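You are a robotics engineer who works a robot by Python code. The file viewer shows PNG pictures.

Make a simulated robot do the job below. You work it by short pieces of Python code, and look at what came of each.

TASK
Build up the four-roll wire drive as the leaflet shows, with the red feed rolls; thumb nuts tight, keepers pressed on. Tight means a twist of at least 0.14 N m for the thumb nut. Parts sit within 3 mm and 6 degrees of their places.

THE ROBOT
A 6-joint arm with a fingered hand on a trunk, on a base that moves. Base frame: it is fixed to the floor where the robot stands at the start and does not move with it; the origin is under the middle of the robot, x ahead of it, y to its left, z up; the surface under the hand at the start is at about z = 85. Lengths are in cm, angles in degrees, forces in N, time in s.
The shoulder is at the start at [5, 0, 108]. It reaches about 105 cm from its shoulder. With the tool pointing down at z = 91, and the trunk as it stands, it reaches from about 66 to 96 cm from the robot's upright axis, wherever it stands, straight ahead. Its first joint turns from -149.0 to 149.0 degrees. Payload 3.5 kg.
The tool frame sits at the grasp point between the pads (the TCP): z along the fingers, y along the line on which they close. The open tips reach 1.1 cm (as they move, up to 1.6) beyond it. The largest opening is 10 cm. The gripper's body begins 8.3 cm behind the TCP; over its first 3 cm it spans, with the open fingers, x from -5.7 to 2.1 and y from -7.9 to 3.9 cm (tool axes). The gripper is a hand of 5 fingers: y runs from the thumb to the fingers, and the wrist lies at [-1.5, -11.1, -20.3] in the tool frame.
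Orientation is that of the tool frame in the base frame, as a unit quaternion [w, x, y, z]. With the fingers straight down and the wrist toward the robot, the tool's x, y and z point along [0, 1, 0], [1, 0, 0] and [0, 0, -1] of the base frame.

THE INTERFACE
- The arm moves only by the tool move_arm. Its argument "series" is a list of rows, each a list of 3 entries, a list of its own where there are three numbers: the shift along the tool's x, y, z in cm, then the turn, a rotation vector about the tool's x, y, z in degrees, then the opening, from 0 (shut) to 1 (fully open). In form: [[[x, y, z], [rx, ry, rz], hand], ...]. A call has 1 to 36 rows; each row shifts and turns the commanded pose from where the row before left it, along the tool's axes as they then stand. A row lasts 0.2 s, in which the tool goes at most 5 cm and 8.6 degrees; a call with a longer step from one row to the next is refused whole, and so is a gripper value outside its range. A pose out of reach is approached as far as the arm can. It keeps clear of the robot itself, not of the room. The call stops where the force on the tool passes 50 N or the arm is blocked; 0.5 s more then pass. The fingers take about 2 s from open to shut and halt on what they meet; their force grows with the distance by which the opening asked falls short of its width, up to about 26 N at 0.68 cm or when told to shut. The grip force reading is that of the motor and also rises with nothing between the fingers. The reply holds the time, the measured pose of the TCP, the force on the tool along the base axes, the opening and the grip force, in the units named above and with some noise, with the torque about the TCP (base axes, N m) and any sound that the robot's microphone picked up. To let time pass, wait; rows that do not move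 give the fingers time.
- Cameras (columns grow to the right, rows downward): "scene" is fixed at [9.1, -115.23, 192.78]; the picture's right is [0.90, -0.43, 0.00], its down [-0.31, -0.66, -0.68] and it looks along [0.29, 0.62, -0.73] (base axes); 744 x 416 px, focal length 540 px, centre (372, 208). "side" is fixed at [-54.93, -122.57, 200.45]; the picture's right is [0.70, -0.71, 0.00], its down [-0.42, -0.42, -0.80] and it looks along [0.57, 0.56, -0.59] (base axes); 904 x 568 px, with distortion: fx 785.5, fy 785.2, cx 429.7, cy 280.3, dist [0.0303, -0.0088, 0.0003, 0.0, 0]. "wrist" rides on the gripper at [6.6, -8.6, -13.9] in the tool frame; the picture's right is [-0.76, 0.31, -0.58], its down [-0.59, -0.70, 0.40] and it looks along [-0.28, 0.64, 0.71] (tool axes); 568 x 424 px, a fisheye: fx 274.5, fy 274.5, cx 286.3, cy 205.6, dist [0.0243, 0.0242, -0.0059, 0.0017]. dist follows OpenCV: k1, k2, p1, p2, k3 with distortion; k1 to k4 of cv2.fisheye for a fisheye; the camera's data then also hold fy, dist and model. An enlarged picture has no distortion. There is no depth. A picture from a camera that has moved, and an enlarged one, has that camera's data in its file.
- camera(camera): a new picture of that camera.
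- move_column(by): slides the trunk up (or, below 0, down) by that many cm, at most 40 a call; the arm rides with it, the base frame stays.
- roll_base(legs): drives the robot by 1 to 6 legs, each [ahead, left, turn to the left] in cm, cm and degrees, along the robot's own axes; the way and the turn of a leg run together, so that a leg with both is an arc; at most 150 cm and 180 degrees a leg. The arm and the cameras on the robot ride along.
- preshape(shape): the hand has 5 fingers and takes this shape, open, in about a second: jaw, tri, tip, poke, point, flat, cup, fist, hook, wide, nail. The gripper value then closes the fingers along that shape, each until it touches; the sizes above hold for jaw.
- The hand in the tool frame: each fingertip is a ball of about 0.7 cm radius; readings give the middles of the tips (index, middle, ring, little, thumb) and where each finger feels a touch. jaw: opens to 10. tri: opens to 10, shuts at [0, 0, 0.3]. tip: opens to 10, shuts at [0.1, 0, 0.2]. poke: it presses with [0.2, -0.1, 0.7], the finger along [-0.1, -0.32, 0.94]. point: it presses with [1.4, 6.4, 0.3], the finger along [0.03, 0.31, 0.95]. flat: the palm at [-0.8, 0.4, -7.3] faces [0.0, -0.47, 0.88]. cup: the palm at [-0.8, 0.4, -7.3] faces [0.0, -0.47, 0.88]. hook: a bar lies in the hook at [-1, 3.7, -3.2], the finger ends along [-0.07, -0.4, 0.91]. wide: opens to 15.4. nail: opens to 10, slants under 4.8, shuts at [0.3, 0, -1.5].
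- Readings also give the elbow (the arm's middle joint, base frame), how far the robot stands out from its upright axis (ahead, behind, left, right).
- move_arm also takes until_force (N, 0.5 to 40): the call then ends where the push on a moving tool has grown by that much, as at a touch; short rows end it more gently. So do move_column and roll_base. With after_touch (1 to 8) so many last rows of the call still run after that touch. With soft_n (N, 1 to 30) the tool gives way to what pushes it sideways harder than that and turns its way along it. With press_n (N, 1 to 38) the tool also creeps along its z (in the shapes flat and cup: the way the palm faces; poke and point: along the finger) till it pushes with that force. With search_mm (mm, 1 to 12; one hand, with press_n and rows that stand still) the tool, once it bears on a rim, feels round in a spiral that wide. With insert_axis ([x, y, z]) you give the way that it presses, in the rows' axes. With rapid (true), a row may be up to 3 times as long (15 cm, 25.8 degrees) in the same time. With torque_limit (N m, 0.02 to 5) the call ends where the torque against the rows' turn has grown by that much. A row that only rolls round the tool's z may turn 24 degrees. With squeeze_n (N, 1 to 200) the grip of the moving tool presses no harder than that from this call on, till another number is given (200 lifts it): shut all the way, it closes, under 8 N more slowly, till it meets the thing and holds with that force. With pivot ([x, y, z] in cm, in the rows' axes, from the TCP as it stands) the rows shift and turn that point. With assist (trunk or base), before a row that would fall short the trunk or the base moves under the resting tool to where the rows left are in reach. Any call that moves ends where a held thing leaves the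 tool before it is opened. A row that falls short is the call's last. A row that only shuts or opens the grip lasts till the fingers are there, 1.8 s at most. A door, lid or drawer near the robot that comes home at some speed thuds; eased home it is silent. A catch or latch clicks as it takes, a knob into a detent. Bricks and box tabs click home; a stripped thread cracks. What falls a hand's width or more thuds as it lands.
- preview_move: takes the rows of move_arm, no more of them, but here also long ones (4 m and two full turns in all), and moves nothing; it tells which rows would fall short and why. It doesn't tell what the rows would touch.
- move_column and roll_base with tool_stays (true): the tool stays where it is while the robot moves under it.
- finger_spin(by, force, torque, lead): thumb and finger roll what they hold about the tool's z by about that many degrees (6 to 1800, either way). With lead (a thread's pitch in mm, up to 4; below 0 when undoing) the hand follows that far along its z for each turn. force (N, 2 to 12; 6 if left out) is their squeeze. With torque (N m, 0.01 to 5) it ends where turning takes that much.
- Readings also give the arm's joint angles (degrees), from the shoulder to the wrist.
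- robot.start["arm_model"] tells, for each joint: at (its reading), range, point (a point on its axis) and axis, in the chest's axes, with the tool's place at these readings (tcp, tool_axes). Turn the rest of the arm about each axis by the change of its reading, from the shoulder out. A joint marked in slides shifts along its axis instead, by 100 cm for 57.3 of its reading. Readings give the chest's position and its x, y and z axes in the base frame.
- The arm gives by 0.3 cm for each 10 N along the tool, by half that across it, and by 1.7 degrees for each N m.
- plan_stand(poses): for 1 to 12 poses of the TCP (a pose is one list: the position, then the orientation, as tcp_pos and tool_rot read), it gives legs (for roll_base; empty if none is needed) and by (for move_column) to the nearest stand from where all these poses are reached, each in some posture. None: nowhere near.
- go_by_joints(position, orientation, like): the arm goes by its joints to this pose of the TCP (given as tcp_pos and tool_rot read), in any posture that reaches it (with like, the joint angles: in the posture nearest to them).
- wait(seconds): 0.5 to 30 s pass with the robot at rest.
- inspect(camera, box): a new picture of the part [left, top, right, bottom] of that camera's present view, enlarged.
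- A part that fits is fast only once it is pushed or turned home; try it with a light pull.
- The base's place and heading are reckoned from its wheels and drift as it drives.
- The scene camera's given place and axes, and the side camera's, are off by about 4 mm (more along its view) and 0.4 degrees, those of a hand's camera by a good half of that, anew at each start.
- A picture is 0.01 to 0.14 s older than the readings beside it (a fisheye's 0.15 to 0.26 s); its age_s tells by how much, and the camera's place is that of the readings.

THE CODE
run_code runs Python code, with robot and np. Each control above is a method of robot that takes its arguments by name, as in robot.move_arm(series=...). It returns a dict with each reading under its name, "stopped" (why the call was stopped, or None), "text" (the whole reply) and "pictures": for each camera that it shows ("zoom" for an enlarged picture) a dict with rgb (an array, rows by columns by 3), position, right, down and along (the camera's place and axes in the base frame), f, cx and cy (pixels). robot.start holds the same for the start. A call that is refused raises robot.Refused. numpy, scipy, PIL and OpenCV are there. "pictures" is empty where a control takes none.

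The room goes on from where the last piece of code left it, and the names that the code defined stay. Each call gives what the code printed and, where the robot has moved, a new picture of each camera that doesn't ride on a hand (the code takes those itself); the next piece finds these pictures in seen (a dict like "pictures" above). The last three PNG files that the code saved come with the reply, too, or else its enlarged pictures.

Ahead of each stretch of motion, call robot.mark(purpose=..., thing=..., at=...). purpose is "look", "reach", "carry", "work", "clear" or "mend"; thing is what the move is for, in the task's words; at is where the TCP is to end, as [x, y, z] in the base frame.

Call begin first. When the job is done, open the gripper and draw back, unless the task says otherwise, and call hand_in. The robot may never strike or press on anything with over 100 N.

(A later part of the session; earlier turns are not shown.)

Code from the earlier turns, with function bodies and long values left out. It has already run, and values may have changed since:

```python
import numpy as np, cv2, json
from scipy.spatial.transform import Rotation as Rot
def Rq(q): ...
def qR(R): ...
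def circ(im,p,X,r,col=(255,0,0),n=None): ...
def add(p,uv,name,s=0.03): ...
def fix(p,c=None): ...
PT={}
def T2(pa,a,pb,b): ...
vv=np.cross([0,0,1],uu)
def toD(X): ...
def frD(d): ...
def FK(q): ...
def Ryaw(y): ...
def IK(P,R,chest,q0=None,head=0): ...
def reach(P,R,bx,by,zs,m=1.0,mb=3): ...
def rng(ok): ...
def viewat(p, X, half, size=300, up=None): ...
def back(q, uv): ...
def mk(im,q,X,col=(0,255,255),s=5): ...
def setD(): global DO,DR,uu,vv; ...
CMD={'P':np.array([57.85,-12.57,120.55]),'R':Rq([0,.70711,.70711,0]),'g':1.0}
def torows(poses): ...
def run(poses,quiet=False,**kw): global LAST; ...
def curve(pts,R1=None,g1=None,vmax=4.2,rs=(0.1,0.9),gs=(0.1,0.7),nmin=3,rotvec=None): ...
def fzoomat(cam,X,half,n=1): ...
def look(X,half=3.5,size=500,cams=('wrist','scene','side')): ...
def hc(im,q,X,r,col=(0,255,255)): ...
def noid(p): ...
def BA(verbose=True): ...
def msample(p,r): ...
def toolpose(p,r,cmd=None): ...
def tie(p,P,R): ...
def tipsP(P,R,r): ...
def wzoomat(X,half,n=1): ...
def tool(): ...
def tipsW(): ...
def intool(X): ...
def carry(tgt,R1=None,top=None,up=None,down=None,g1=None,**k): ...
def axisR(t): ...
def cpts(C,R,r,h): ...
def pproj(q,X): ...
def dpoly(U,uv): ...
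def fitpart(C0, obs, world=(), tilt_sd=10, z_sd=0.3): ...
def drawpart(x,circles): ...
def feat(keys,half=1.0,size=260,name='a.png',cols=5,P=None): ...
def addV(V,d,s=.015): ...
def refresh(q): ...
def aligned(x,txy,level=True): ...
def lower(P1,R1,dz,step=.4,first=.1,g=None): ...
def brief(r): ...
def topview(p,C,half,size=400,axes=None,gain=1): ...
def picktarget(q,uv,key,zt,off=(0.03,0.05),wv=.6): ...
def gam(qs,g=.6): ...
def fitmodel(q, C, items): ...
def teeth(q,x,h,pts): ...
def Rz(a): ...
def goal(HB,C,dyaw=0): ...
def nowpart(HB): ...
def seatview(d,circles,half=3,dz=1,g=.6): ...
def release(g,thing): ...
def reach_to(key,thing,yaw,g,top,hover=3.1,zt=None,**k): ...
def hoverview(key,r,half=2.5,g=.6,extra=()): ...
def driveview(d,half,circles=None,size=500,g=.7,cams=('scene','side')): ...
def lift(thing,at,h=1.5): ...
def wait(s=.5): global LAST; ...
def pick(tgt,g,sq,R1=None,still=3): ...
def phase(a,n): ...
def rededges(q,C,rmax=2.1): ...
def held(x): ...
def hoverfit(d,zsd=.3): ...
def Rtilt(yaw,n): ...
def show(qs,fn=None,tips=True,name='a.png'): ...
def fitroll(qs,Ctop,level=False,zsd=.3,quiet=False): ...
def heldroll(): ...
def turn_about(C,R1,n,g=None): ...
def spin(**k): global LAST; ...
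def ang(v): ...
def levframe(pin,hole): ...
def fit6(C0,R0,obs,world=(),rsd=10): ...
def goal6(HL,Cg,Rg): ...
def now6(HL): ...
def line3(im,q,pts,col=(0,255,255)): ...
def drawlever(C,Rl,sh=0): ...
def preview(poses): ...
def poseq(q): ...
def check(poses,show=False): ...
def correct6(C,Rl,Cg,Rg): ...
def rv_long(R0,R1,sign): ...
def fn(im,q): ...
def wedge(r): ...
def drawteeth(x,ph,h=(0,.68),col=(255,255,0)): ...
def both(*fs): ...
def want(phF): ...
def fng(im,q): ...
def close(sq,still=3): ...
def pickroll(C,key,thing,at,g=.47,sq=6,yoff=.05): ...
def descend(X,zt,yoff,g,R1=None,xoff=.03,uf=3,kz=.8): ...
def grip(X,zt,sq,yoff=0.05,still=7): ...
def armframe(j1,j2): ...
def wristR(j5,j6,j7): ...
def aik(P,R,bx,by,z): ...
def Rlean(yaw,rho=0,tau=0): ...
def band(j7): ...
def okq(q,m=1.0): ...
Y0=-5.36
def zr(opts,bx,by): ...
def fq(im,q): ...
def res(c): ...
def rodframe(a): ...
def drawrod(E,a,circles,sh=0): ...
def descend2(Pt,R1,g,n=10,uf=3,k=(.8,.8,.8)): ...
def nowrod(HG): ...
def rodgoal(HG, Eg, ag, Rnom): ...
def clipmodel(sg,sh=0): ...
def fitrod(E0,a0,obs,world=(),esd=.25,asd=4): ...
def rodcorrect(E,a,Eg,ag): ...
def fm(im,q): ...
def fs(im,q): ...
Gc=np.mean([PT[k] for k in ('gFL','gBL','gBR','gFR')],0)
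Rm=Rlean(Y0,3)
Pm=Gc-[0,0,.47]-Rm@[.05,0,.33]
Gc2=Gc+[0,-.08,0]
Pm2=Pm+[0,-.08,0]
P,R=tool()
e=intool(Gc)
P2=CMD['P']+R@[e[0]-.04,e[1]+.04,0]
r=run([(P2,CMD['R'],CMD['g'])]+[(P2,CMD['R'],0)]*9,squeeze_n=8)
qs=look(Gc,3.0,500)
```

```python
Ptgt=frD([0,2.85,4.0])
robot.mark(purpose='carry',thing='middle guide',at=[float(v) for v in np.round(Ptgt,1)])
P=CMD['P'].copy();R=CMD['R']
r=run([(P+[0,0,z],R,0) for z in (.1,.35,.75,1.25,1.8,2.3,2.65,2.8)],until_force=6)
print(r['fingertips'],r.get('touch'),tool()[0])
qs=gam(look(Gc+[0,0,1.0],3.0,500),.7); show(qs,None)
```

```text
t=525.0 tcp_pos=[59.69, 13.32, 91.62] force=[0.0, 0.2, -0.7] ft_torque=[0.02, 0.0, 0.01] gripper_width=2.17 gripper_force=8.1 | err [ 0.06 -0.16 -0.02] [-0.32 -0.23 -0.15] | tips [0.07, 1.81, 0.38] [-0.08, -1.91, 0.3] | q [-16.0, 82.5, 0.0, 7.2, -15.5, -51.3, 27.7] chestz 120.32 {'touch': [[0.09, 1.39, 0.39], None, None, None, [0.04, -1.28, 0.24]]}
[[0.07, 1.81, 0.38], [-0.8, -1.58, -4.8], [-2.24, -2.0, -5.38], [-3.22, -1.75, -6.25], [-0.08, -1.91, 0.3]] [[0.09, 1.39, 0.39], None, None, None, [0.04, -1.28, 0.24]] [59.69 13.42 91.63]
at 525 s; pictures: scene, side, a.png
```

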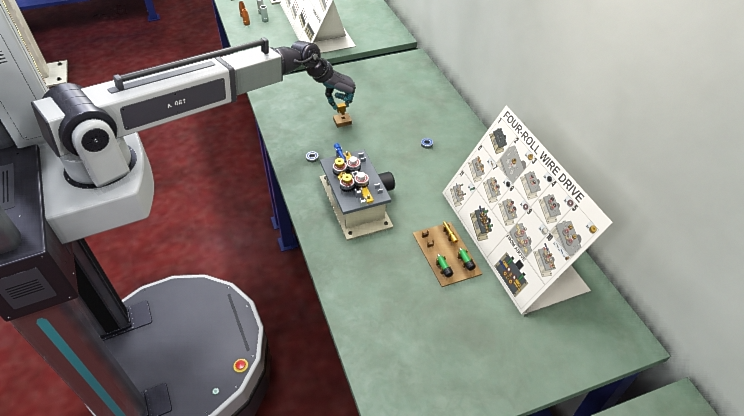

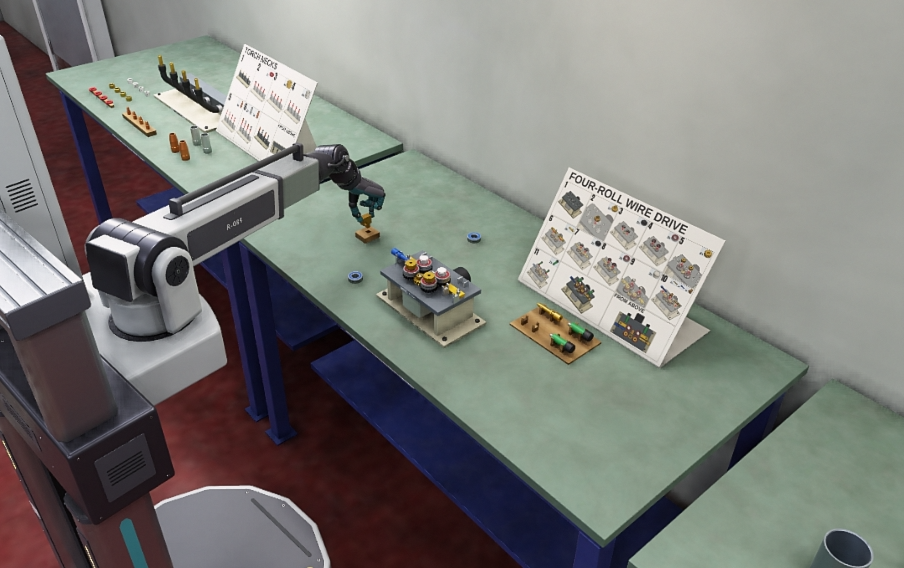

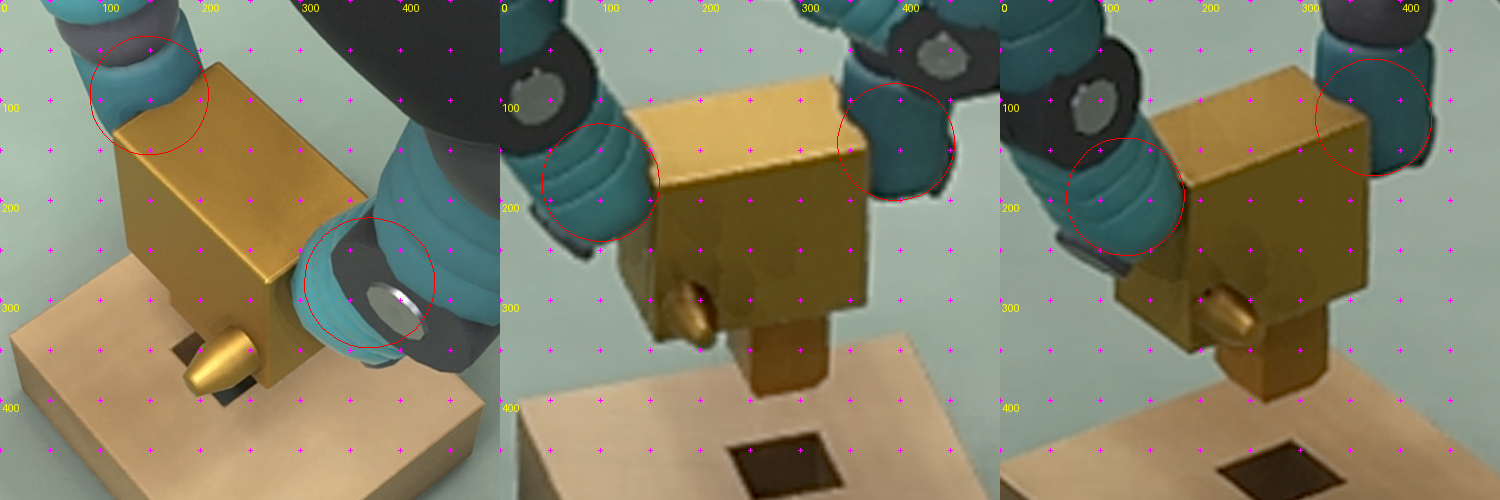

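```python
Cm0=Gc+[0,0,2.8]
qs=gam(look(Cm0-[0,0,1.8],2.6,660),.6); QM=qs
Rb0=Rz(Y0)
print(Rb0)
def box(im,q,C,R,x0,x1,y0,y1,z0,z1,col=(0,255,255)):
    for z in (z0,z1): line3(im,q,[C+R@np.array(p) for p in [(x0,y0,z),(x1,y0,z),(x1,y1,z),(x0,y1,z),(x0,y0,z)]],col)
    for x in (x0,x1):
        for y in (y0,y1): line3(im,q,[C+R@np.array([x,y,z0]),C+R@np.array([x,y,z1])],col)
show(qs,None,tips=False)
```

```text
[[ 1.    0.09  0.  ]
 [-0.09  1.   -0.  ]
 [-0.    0.    1.  ]]
at 525 s; pictures: a.png
```

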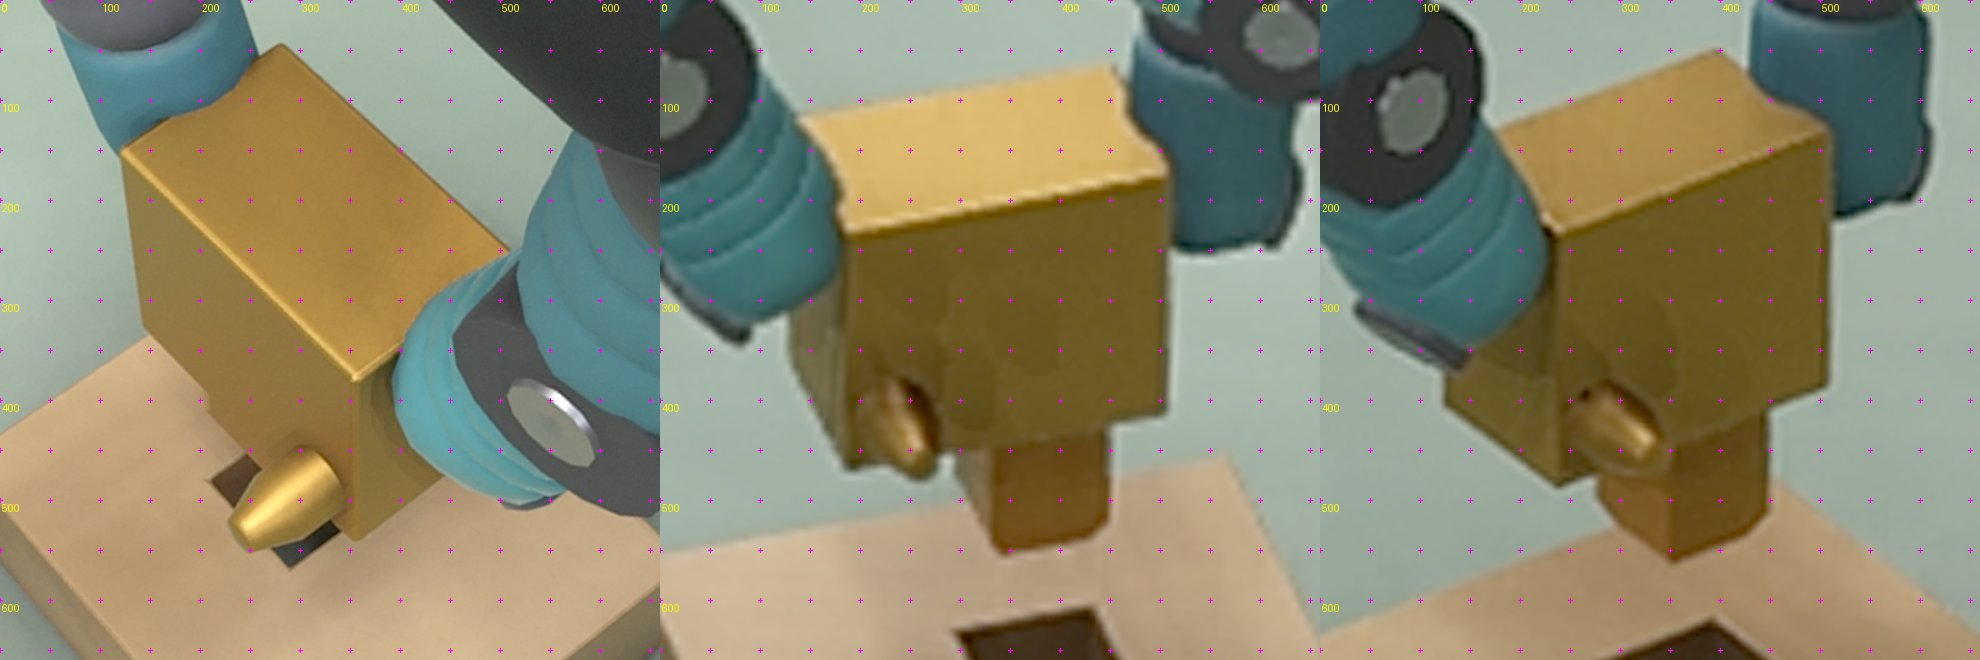

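```python
def mcorn(L=1.31,W=.75,H=2.45):
    d={}
    for a,x in (('B',L),('F',-L)):
        for b,y in (('L',W),('R',-W)):
            d[a+b]=(x,y,0); d[a+b+'b']=(x,y,-H)
    return d
pk=[(0,'BL',(120,151)),(0,'BR',(282,43)),(0,'FL',(357,380)),(0,'BLb',(143,325)),(0,'FLb',(356,541)),
(1,'FL',(138,117)),(1,'BL',(451,64)),(1,'BR',(510,176)),(1,'FR',(186,234)),(1,'FRb',(185,470)),(1,'BRb',(507,412)),(1,'FLb',(130,352)),
(2,'BL',(398,48)),(2,'BR',(510,129)),(2,'FR',(238,235)),(2,'FRb',(238,488)),(2,'BRb',(510,384)),(2,'FLb',(125,405))]
for dims in [(1.31,.75,2.45),(1.3,.75,2.5),(1.3,.75,2.4),(1.3,.7,2.45),(1.325,.75,2.5)]:
    MC=mcorn(*dims); print(dims)
    C,Rb,sh=fit6(Cm0,Rb0,[(QM[i],MC[k],uv) for i,k,uv in pk])
MC=mcorn(1.3,.75,2.48)
C,Rb,sh=fit6(Cm0,Rb0,[(QM[i],MC[k],uv) for i,k,uv in pk])
def mmodel(C,Rb,sh,px=.43,pl=1.3,pw=.48):
    def fn(im,q):
        c=C-(sh if q['src']['cam']=='wrist' else 0)
        box(im,q,c,Rb,-1.3,1.3,-.75,.75,-2.48,0); box(im,q,c,Rb,px-pw,px+pw,-pw,pw,-2.48-pl,-2.48,(255,0,255))
    return fn
show(QM,mmodel(C,Rb,sh),tips=False)
```

```text
(1.31, 0.75, 2.45)
origin [59.6  13.53 91.73] D [-35.05  10.39  -2.19] heading -4.6 pitch(X up) 0.2 roll(Y up) 1.3 wshift [-0.07 -0.02 -0.01] sd [0.03 0.04 0.04 0.63 0.48 0.47] rms 1.0
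(1.3, 0.75, 2.5)
origin [59.6  13.53 91.75] D [-35.04  10.39  -2.17] heading -4.8 pitch(X up) 0.5 roll(Y up) 1.9 wshift [-0.07 -0.02 -0.  ] sd [0.03 0.05 0.04 0.73 0.59 0.53] rms 1.32
(1.3, 0.75, 2.4)
origin [59.61 13.54 91.71] D [-35.05  10.39  -2.21] heading -4.6 pitch(X up) 0.1 roll(Y up) 1.0 wshift [-0.05 -0.03 -0.04] sd [0.03 0.04 0.04 0.58 0.45 0.46] rms 0.81
(1.3, 0.7, 2.45)
origin [59.6  13.51 91.73] D [-35.02  10.39  -2.19] heading -4.8 pitch(X up) 0.4 roll(Y up) 2.3 wshift [-0.06 -0.06 -0.01] sd [0.03 0.05 0.04 0.72 0.52 0.63] rms 1.3
(1.325, 0.75, 2.5)
origin [59.6  13.53 91.75] D [-35.04  10.38  -2.17] heading -4.5 pitch(X up) 0.4 roll(Y up) 1.7 wshift [-0.07 -0.02  0.02] sd [0.03 0.05 0.04 0.79 0.53 0.54] rms 1.33
origin [59.6  13.53 91.74] D [-35.04  10.39  -2.18] heading -4.7 pitch(X up) 0.4 roll(Y up) 1.7 wshift [-0.07 -0.02 -0.01] sd [0.03 0.04 0.04 0.68 0.56 0.52] rms 1.2
at 525 s; pictures: a.png
```

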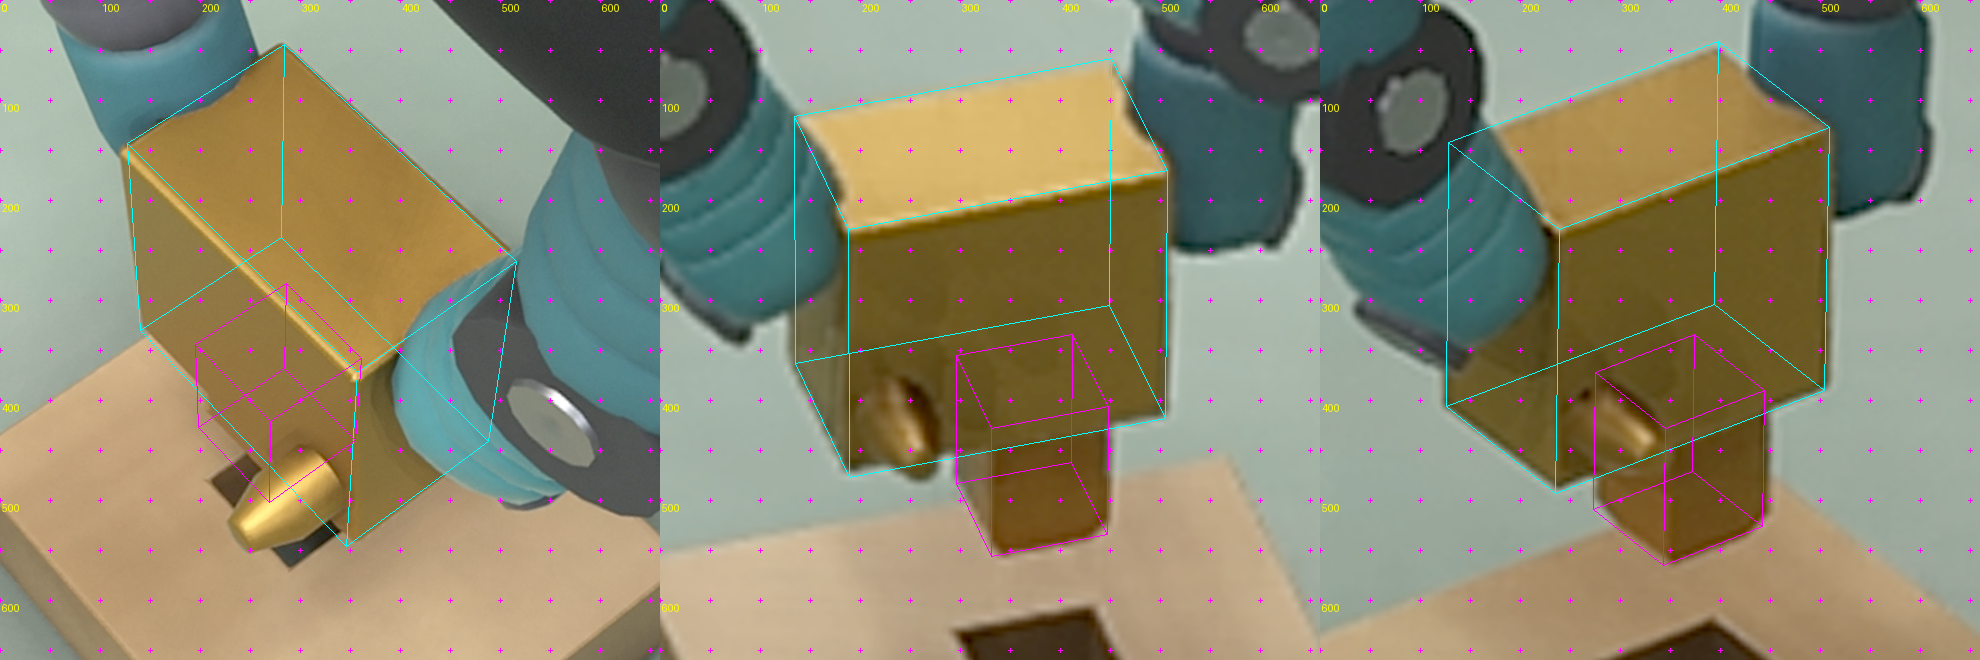

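```python
for dims in [(1.3,.8,2.4),(1.3,.775,2.4),(1.3,.775,2.37),(1.32,.775,2.4)]:
    MC=mcorn(*dims); print(dims)
    C,Rb,sh=fit6(Cm0,Rb0,[(QM[i],MC[k],uv) for i,k,uv in pk])
MC=mcorn(1.3,.78,2.4)
C,Rb,sh=fit6(Cm0,Rb0,[(QM[i],MC[k],uv) for i,k,uv in pk])
def mmodel(C,Rb,sh,px=.45,pl=1.35,pw=.48):
    def fn(im,q):
        c=C-(sh if q['src']['cam']=='wrist' else 0)
        box(im,q,c,Rb,-1.3,1.3,-.78,.78,-2.4,0); box(im,q,c,Rb,px-pw,px+pw,-pw,pw,-2.4-pl,-2.4,(255,0,255))
    return fn
P,R=tool(); HL=(R.T@(C-P),R.T@Rb); print(HL[0])
print('socket',[toD(PT[k]) for k in ('sFL','sBL','sBR','sFR')], 'vv',vv, ang(vv))
Rg=Rz(ang(vv)); 
Cg=frD([0,3.29-.45,1.66+2.4]); Ch=Cg+[0,0,1.35+.5]
Ph,Rh=goal6(HL,Ch,Rg); print(Ph,Rh, np.degrees(Rot.from_matrix(Rh@CMD['R'].T).as_rotvec()))
ps=carry(Ph,Rh,top=105.5,vmax=3.2); print(len(ps)); print(np.array([p[0] for p in ps]).round(1))
print(check(ps+[(Ph-[0,0,z],Rh,0) for z in (1,2,2.2)],True))
print(aik(Ph-[0,0,1.9],Rh,-12.96,-3.64,120.3))
ims=show(QM,mmodel(C,Rb,sh),tips=False)
```

```text
(1.3, 0.8, 2.4)
origin [59.61 13.56 91.71] D [-35.07  10.39  -2.21] heading -4.8 pitch(X up) -0.0 roll(Y up) 0.3 wshift [-0.05  0.01 -0.03] sd [0.03 0.05 0.04 0.61 0.49 0.56] rms 0.95
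(1.3, 0.775, 2.4)
origin [59.61 13.55 91.71] D [-35.06  10.39  -2.21] heading -4.7 pitch(X up) 0.0 roll(Y up) 0.6 wshift [-0.05 -0.01 -0.04] sd [0.03 0.04 0.04 0.59 0.47 0.51] rms 0.81
(1.3, 0.775, 2.37)
origin [59.61 13.55 91.7 ] D [-35.07  10.39  -2.22] heading -4.6 pitch(X up) -0.1 roll(Y up) 0.4 wshift [-0.05 -0.02 -0.05] sd [0.03 0.04 0.04 0.57 0.43 0.49] rms 0.7
(1.32, 0.775, 2.4)
origin [59.61 13.55 91.71] D [-35.06  10.39  -2.21] heading -4.5 pitch(X up) -0.1 roll(Y up) 0.5 wshift [-0.07 -0.   -0.01] sd [0.03 0.04 0.03 0.54 0.41 0.42] rms 0.76
origin [59.61 13.55 91.71] D [-35.06  10.39  -2.21] heading -4.7 pitch(X up) 0.0 roll(Y up) 0.5 wshift [-0.05 -0.01 -0.03] sd [0.03 0.04 0.04 0.59 0.48 0.52] rms 0.83
[ 0.12 -0.1  -0.08]
socket [array([-0.85,  2.42,  1.66]), array([-0.87,  4.17,  1.66]), array([0.89, 4.18, 1.66]), array([0.89, 2.42, 1.66])] vv [ 1.   -0.09  0.  ] -5.356241278106328
[ 48.85 -20.74  99.76] [[ 0.1   0.99 -0.05]
 [ 0.99 -0.1  -0.  ]
 [-0.01 -0.05 -1.  ]] [-0.54  0.05 -0.64]
21
[[ 59.6  13.5  91.9]
 [ 59.6  13.5  92.8]
 [ 59.6  13.5  94.3]
 [ 59.6  13.4  96.3]
 [ 59.5  13.   98.9]
 [ 59.1  11.7 101.5]
 [ 58.3   9.3 103.2]
 [ 57.4   6.5 104.1]
 [ 56.5   3.6 104.6]
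 [ 55.6   0.7 105. ]
 [ 54.7  -2.2 105.1]
 [ 53.8  -5.1 105.2]
 [ 52.8  -8.  105.2]
 [ 51.9 -11.  105.1]
 [ 51.  -13.9 104.9]
 [ 50.1 -16.7 104.5]
 [ 49.4 -19.1 103.8]
 [ 48.9 -20.5 102.3]
 [ 48.9 -20.7 100.9]
 [ 48.8 -20.7 100. ]
 [ 48.8 -20.7  99.8]]
[[-16.  83.   7. -15. -52.  27.]
 [-16.  84.   7. -15. -52.  27.]
 [-16.  85.   7. -15. -54.  27.]
 [-16.  87.   7. -14. -56.  26.]
 [-16.  89.   7. -14. -58.  25.]
 [-15.  92.   6. -13. -60.  23.]
 [-12.  94.   6. -11. -62.  20.]
 [-10.  95.   5. -10. -62.  17.]
 [ -7.  95.   4.  -8. -62.  14.]
 [ -4.  96.   4.  -6. -62.  11.]
 [ -1.  96.   3.  -5. -62.   8.]
 [  2.  96.   2.  -3. -62.   4.]
 [  5.  96.   2.  -1. -62.   0.]
 [  9.  96.   2.   1. -62.  -3.]
 [ 12.  96.   1.   4. -62.  -7.]
 [ 16.  96.   1.   6. -62. -11.]
 [ 18.  95.   1.   7. -62. -14.]
 [ 20.  93.   1.   8. -60. -16.]
 [ 20.  92.   1.   9. -59. -17.]
 [ 20.  91.   1.   9. -58. -17.]
 [ 20.  90.   1.   9. -57. -17.]
 [ 20.  89.   1.   9. -56. -17.]
 [ 20.  88.   1.   9. -55. -17.]
 [ 20.  88.   1.   9. -55. -18.]]
True
[ 20.4   88.18  49.78   9.2  -55.24 -17.6 ]
at 525 s; pictures: scene, side, a.png
```

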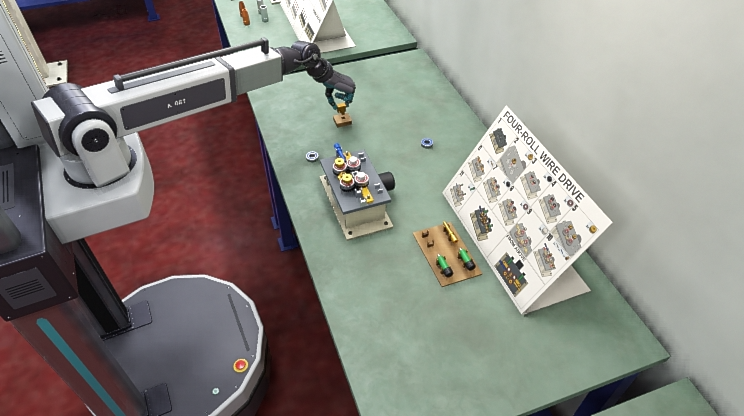

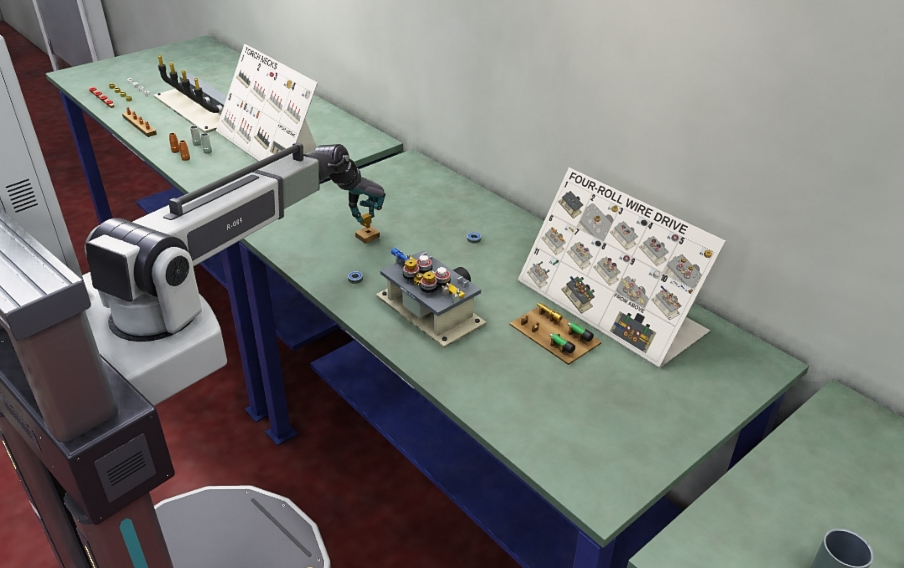

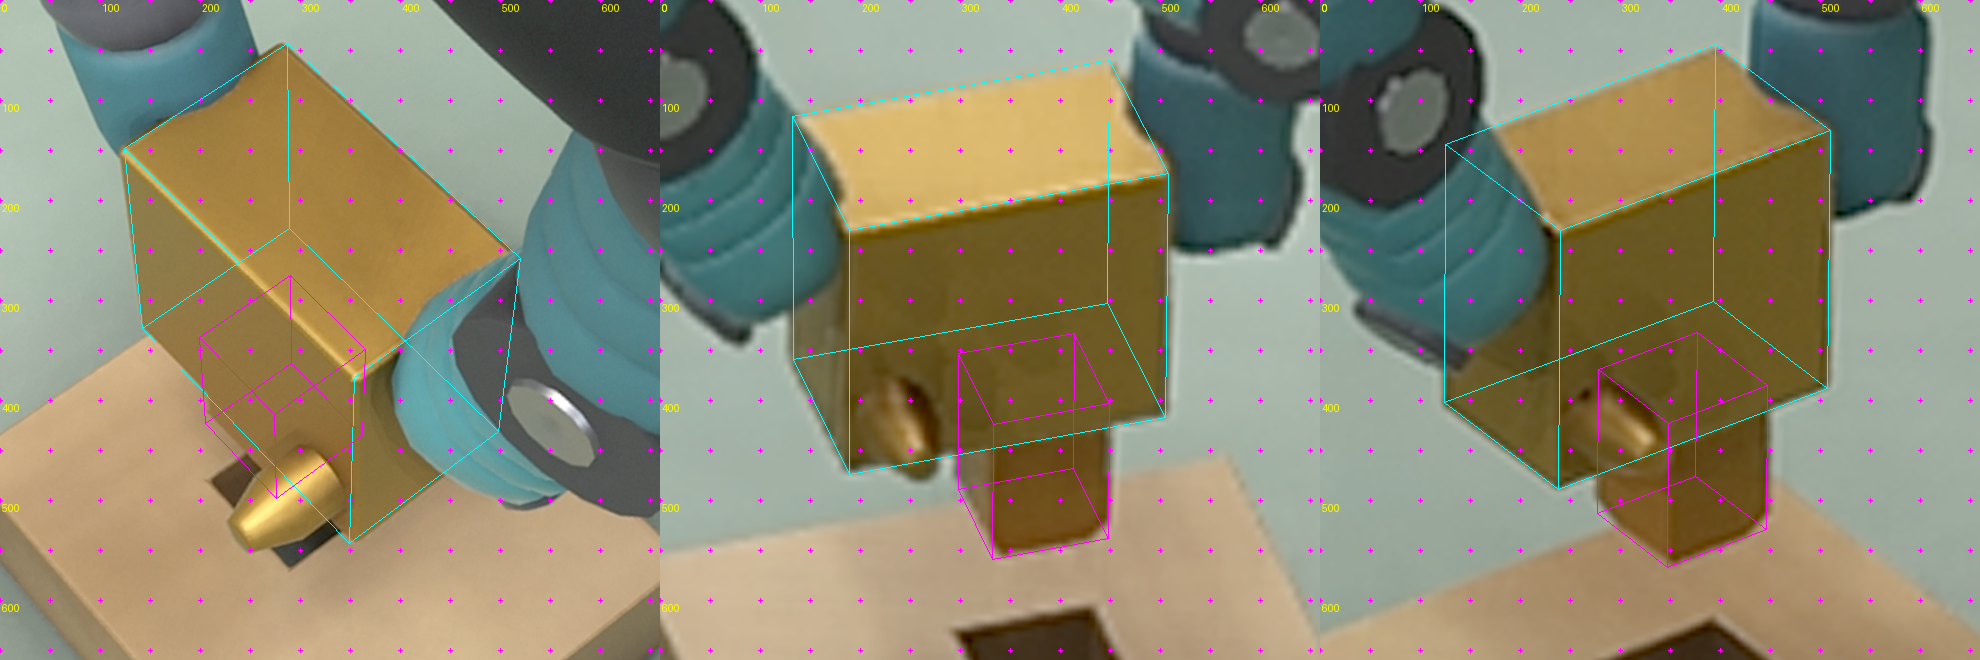

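```python
Ch=Cg+[0,0,1.35+.7]
Ph,Rh=goal6(HL,Ch,Rg)
ps=carry(Ph,Rh,top=105.5,vmax=3.0)
r=run(ps); print(r.get('touch'))
C,Rb=now6(HL); print(toD(C),ang(Rb[:,0]))
QM=gam(look(frD([0,3,3.8]),3.0,660),.6)
show(QM,both(mmodel(C,Rb,np.zeros(3)),fs),tips=False)
```

```text
t=529.6 tcp_pos=[48.63, -20.96, 99.98] force=[0.0, 0.1, -1.2] ft_torque=[-0.03, 0.01, 0.05] gripper_width=2.11 gripper_force=7.8 | err [-0.22 -0.22  0.02] [-0.02 -0.19  0.18] | tips [0.0, 1.88, 0.44] [-0.08, -1.91, 0.3] | q [20.4, 90.6, 0.0, 1.2, 9.1, -57.5, -17.3] chestz 120.22 {'touch': [[-0.01, 1.42, 0.41], None, None, None, [0.0, -1.27, 0.35]]}
[[-0.01, 1.42, 0.41], None, None, None, [0.0, -1.27, 0.35]]
[0.08 2.68 6.13] -5.060043577986635
at 530 s; pictures: scene, side, a.png
```

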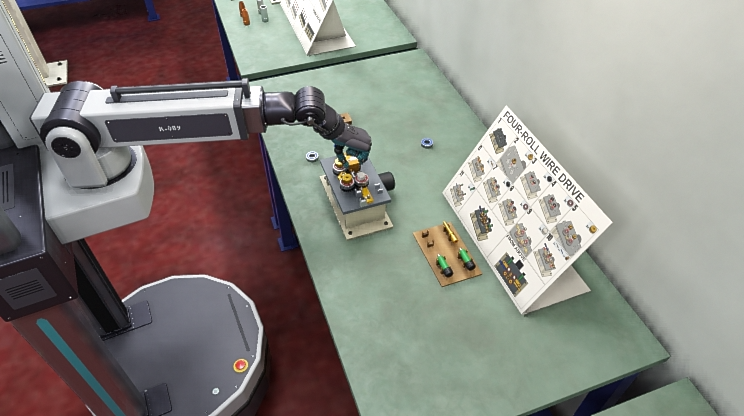

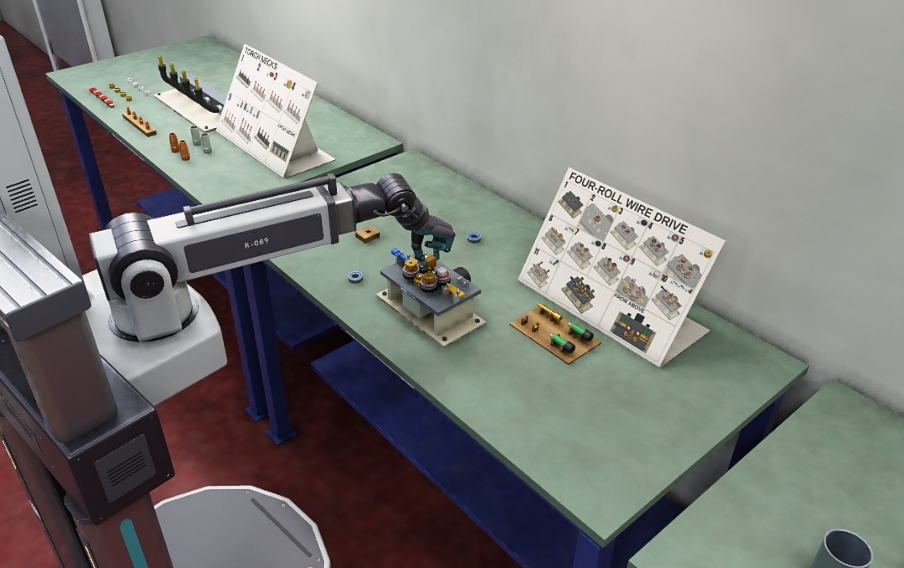

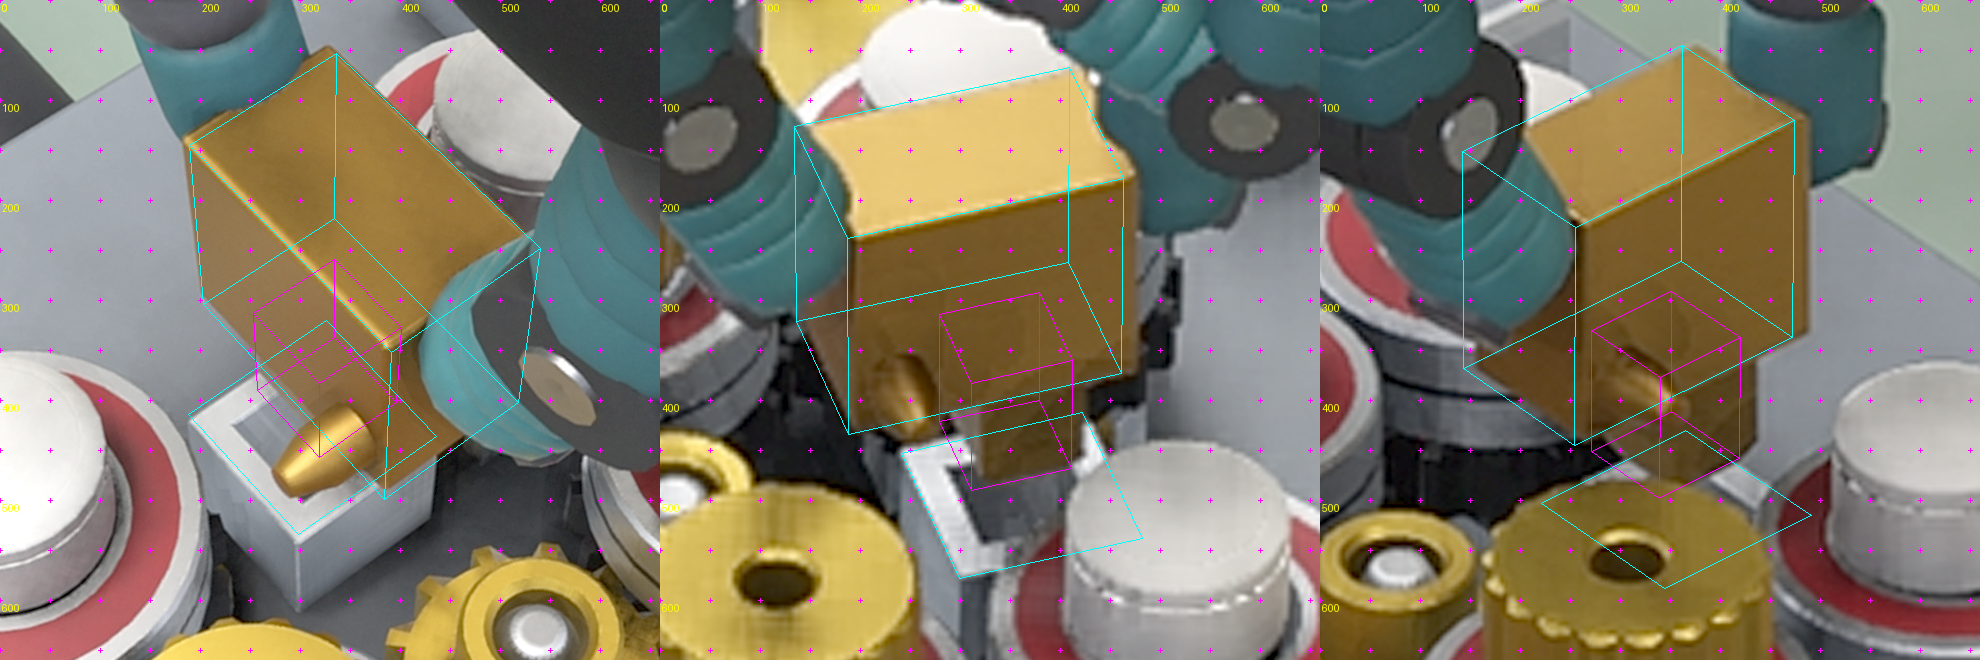

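```python
pk=[(0,'BL',(183,138)),(0,'BR',(330,45)),(0,'FL',(388,344)),(0,'BLb',(199,295)),(0,'FLb',(383,491)),
(1,'BR',(477,175)),(1,'FR',(196,236)),(1,'FRb',(192,436)),(1,'BRb',(478,375)),(1,'BL',(424,63)),
(2,'BL',(373,43)),(2,'BR',(491,116)),(2,'FR',(268,224)),(2,'FRb',(267,445)),(2,'BRb',(490,330))]
wd=[(QM[0],PT['sBL'],(189,421)),(QM[0],PT['sFL'],(298,541))]
C,Rb,sh=fit6(C,Rb,[(QM[i],MC[k],uv) for i,k,uv in pk],wd)
pegb=C+Rb@[.45,0,-3.75]; print('peg bottom',toD(pegb))
def fs2(sh):
    def fn(im,q):
        s=sh if q['src']['cam']=='wrist' else 0
        for h in (.875,.53): line3(im,q,[frD([a*h,3.29+b*h,1.66])-s for a,b in ((-1,-1),(-1,1),(1,1),(1,-1),(-1,-1))],(0,255,0))
    return fn
show(QM,both(mmodel(C,Rb,sh),fs2(sh)),tips=False)
```

```text
origin [ 48.75 -20.78 100.08] D [0.13 2.79 6.16] heading -5.0 pitch(X up) 0.2 roll(Y up) -0.4 wshift [ 0.04 -0.05 -0.01] sd [0.02 0.02 0.02 0.56 0.42 0.44] rms 0.75
peg bottom [0.16 3.25 2.41]
at 530 s; pictures: a.png
```

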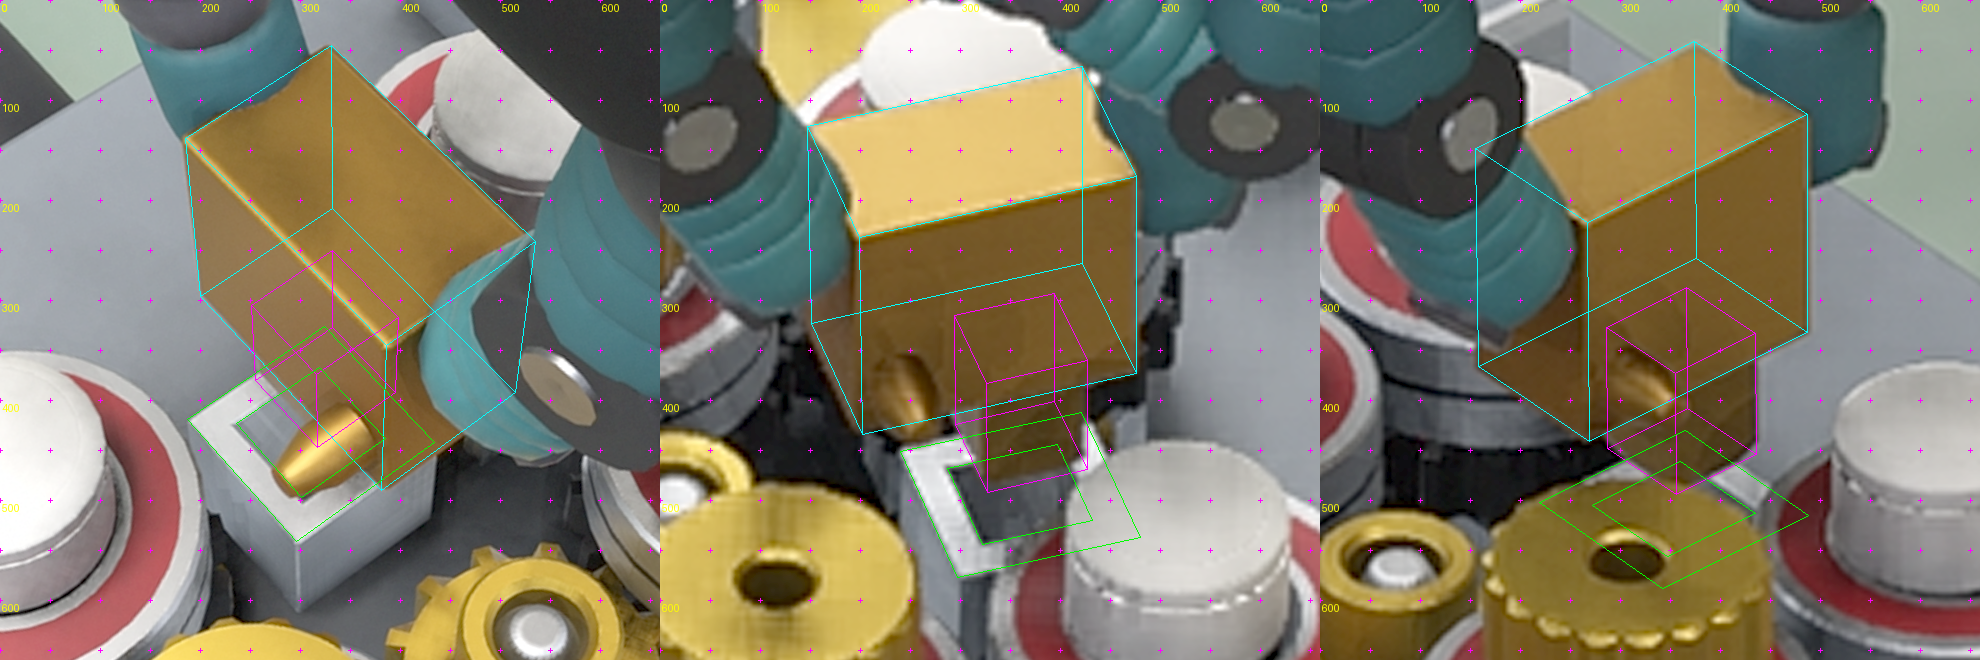

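```python
P,R=tool(); HL=(R.T@(C-P),R.T@Rb)
Cg1=frD([0.02,3.29-.45,toD(C)[2]])
P1,R1=correct6(C,Rb,Cg1,Rg)
R1=CMD['R']
print(P1-CMD['P'])
r=run(lower(P1,R1,.62,step=.3),until_force=3)
C,Rb=now6(HL); print(toD(C),toD(C+Rb@[.45,0,-3.75]),ang(Rb[:,0]))
QM=gam(look(frD([0,3,3.4]),3.0,660),.6)
show(QM,both(mmodel(C,Rb,sh),fs2(sh)),tips=False)
```

```text
[ 0.06  0.11 -0.  ]
t=530.9 tcp_pos=[48.87, -20.86, 99.43] force=[0.8, 0.0, -1.3] ft_torque=[0.0, 0.03, 0.01] gripper_width=2.11 gripper_force=7.9 | err [-0.04 -0.23  0.09] [-0.02 -0.19  0.18] | tips [0.0, 1.88, 0.44] [-0.08, -1.91, 0.3] | q [20.1, 89.9, 0.0, 1.2, 9.0, -56.8, -17.1] chestz 120.21 {'touch': [[0.07, 1.41, 0.38], None, None, None, [-0.01, -1.33, 0.29]]}
[0.01 2.9  5.57] [0.04 3.36 1.82] -5.037719069250851
at 531 s; pictures: scene, side, a.png
```

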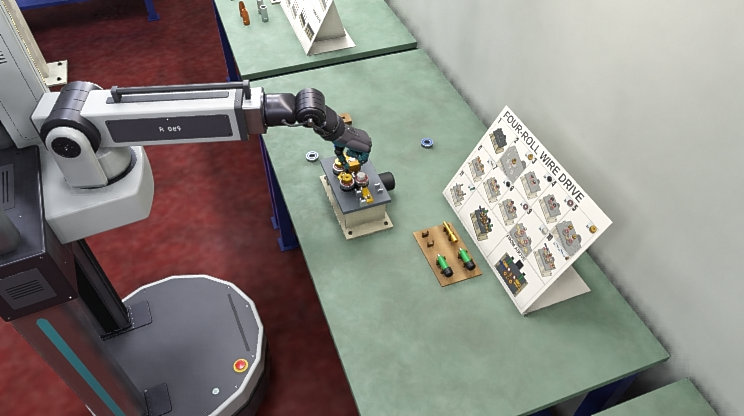

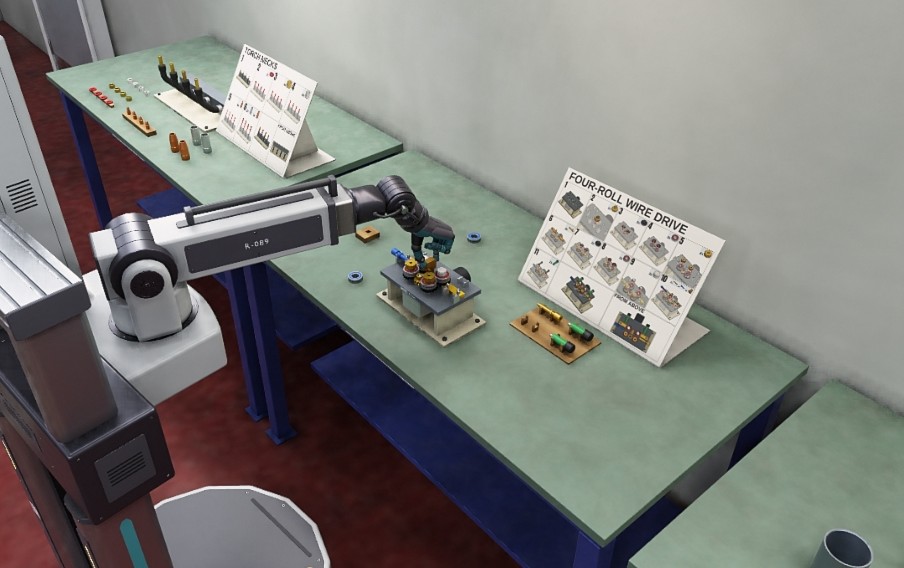

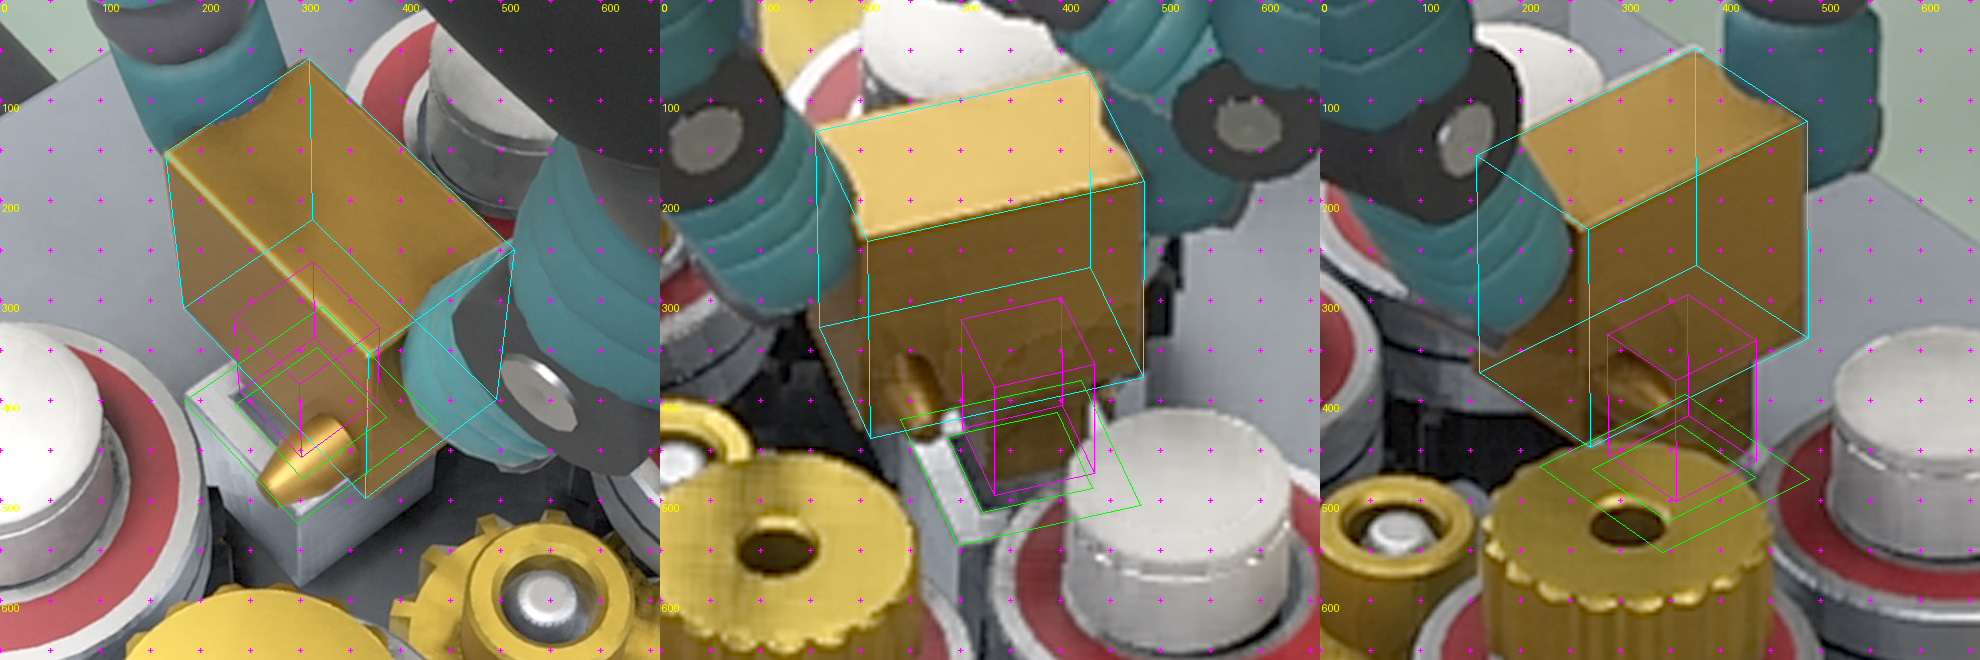

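```python
P=CMD['P'].copy();R=CMD['R']
r=run([(P-[0,0,z],R,0) for z in (.15,.4,.7,1.0,1.25,1.45,1.6,1.7)],until_force=3.5); print(r.get('touch'))
C,Rb=now6(HL); print(toD(C),toD(C+Rb@[.45,0,-3.75]),ang(Rb[:,0]))
QM=gam(look(frD([0,3,2.8]),3.0,660),.6)
show(QM,both(mmodel(Cg,Rg,np.zeros(3))),tips=False)
```

```text
t=533.2 tcp_pos=[48.8, -20.78, 97.98] force=[0.8, 0.4, 0.9] ft_torque=[-0.02, -0.01, -0.04] gripper_width=2.11 gripper_force=7.7 | err [-0.11 -0.15  0.34] [-0.02 -0.19  0.18] | tips [0.0, 1.88, 0.44] [-0.08, -1.91, 0.3] | q [20.2, 88.2, 0.0, 1.2, 9.3, -55.1, -17.5] chestz 120.21 {'stopped': "stopped in row 8: the force on the tool changed by as much as was asked; the commanded pose now lies on the row's line, as far along as the tool got", 'touch': [[-0.02, 1.43, 0.34], None, None, None, [0.07, -1.35, 0.24]]}
[[-0.02, 1.43, 0.34], None, None, None, [0.07, -1.35, 0.24]]
[0.04 2.82 4.09] [0.07 3.28 0.34] -5.05036632947914
at 533 s; pictures: scene, side, a.png
```

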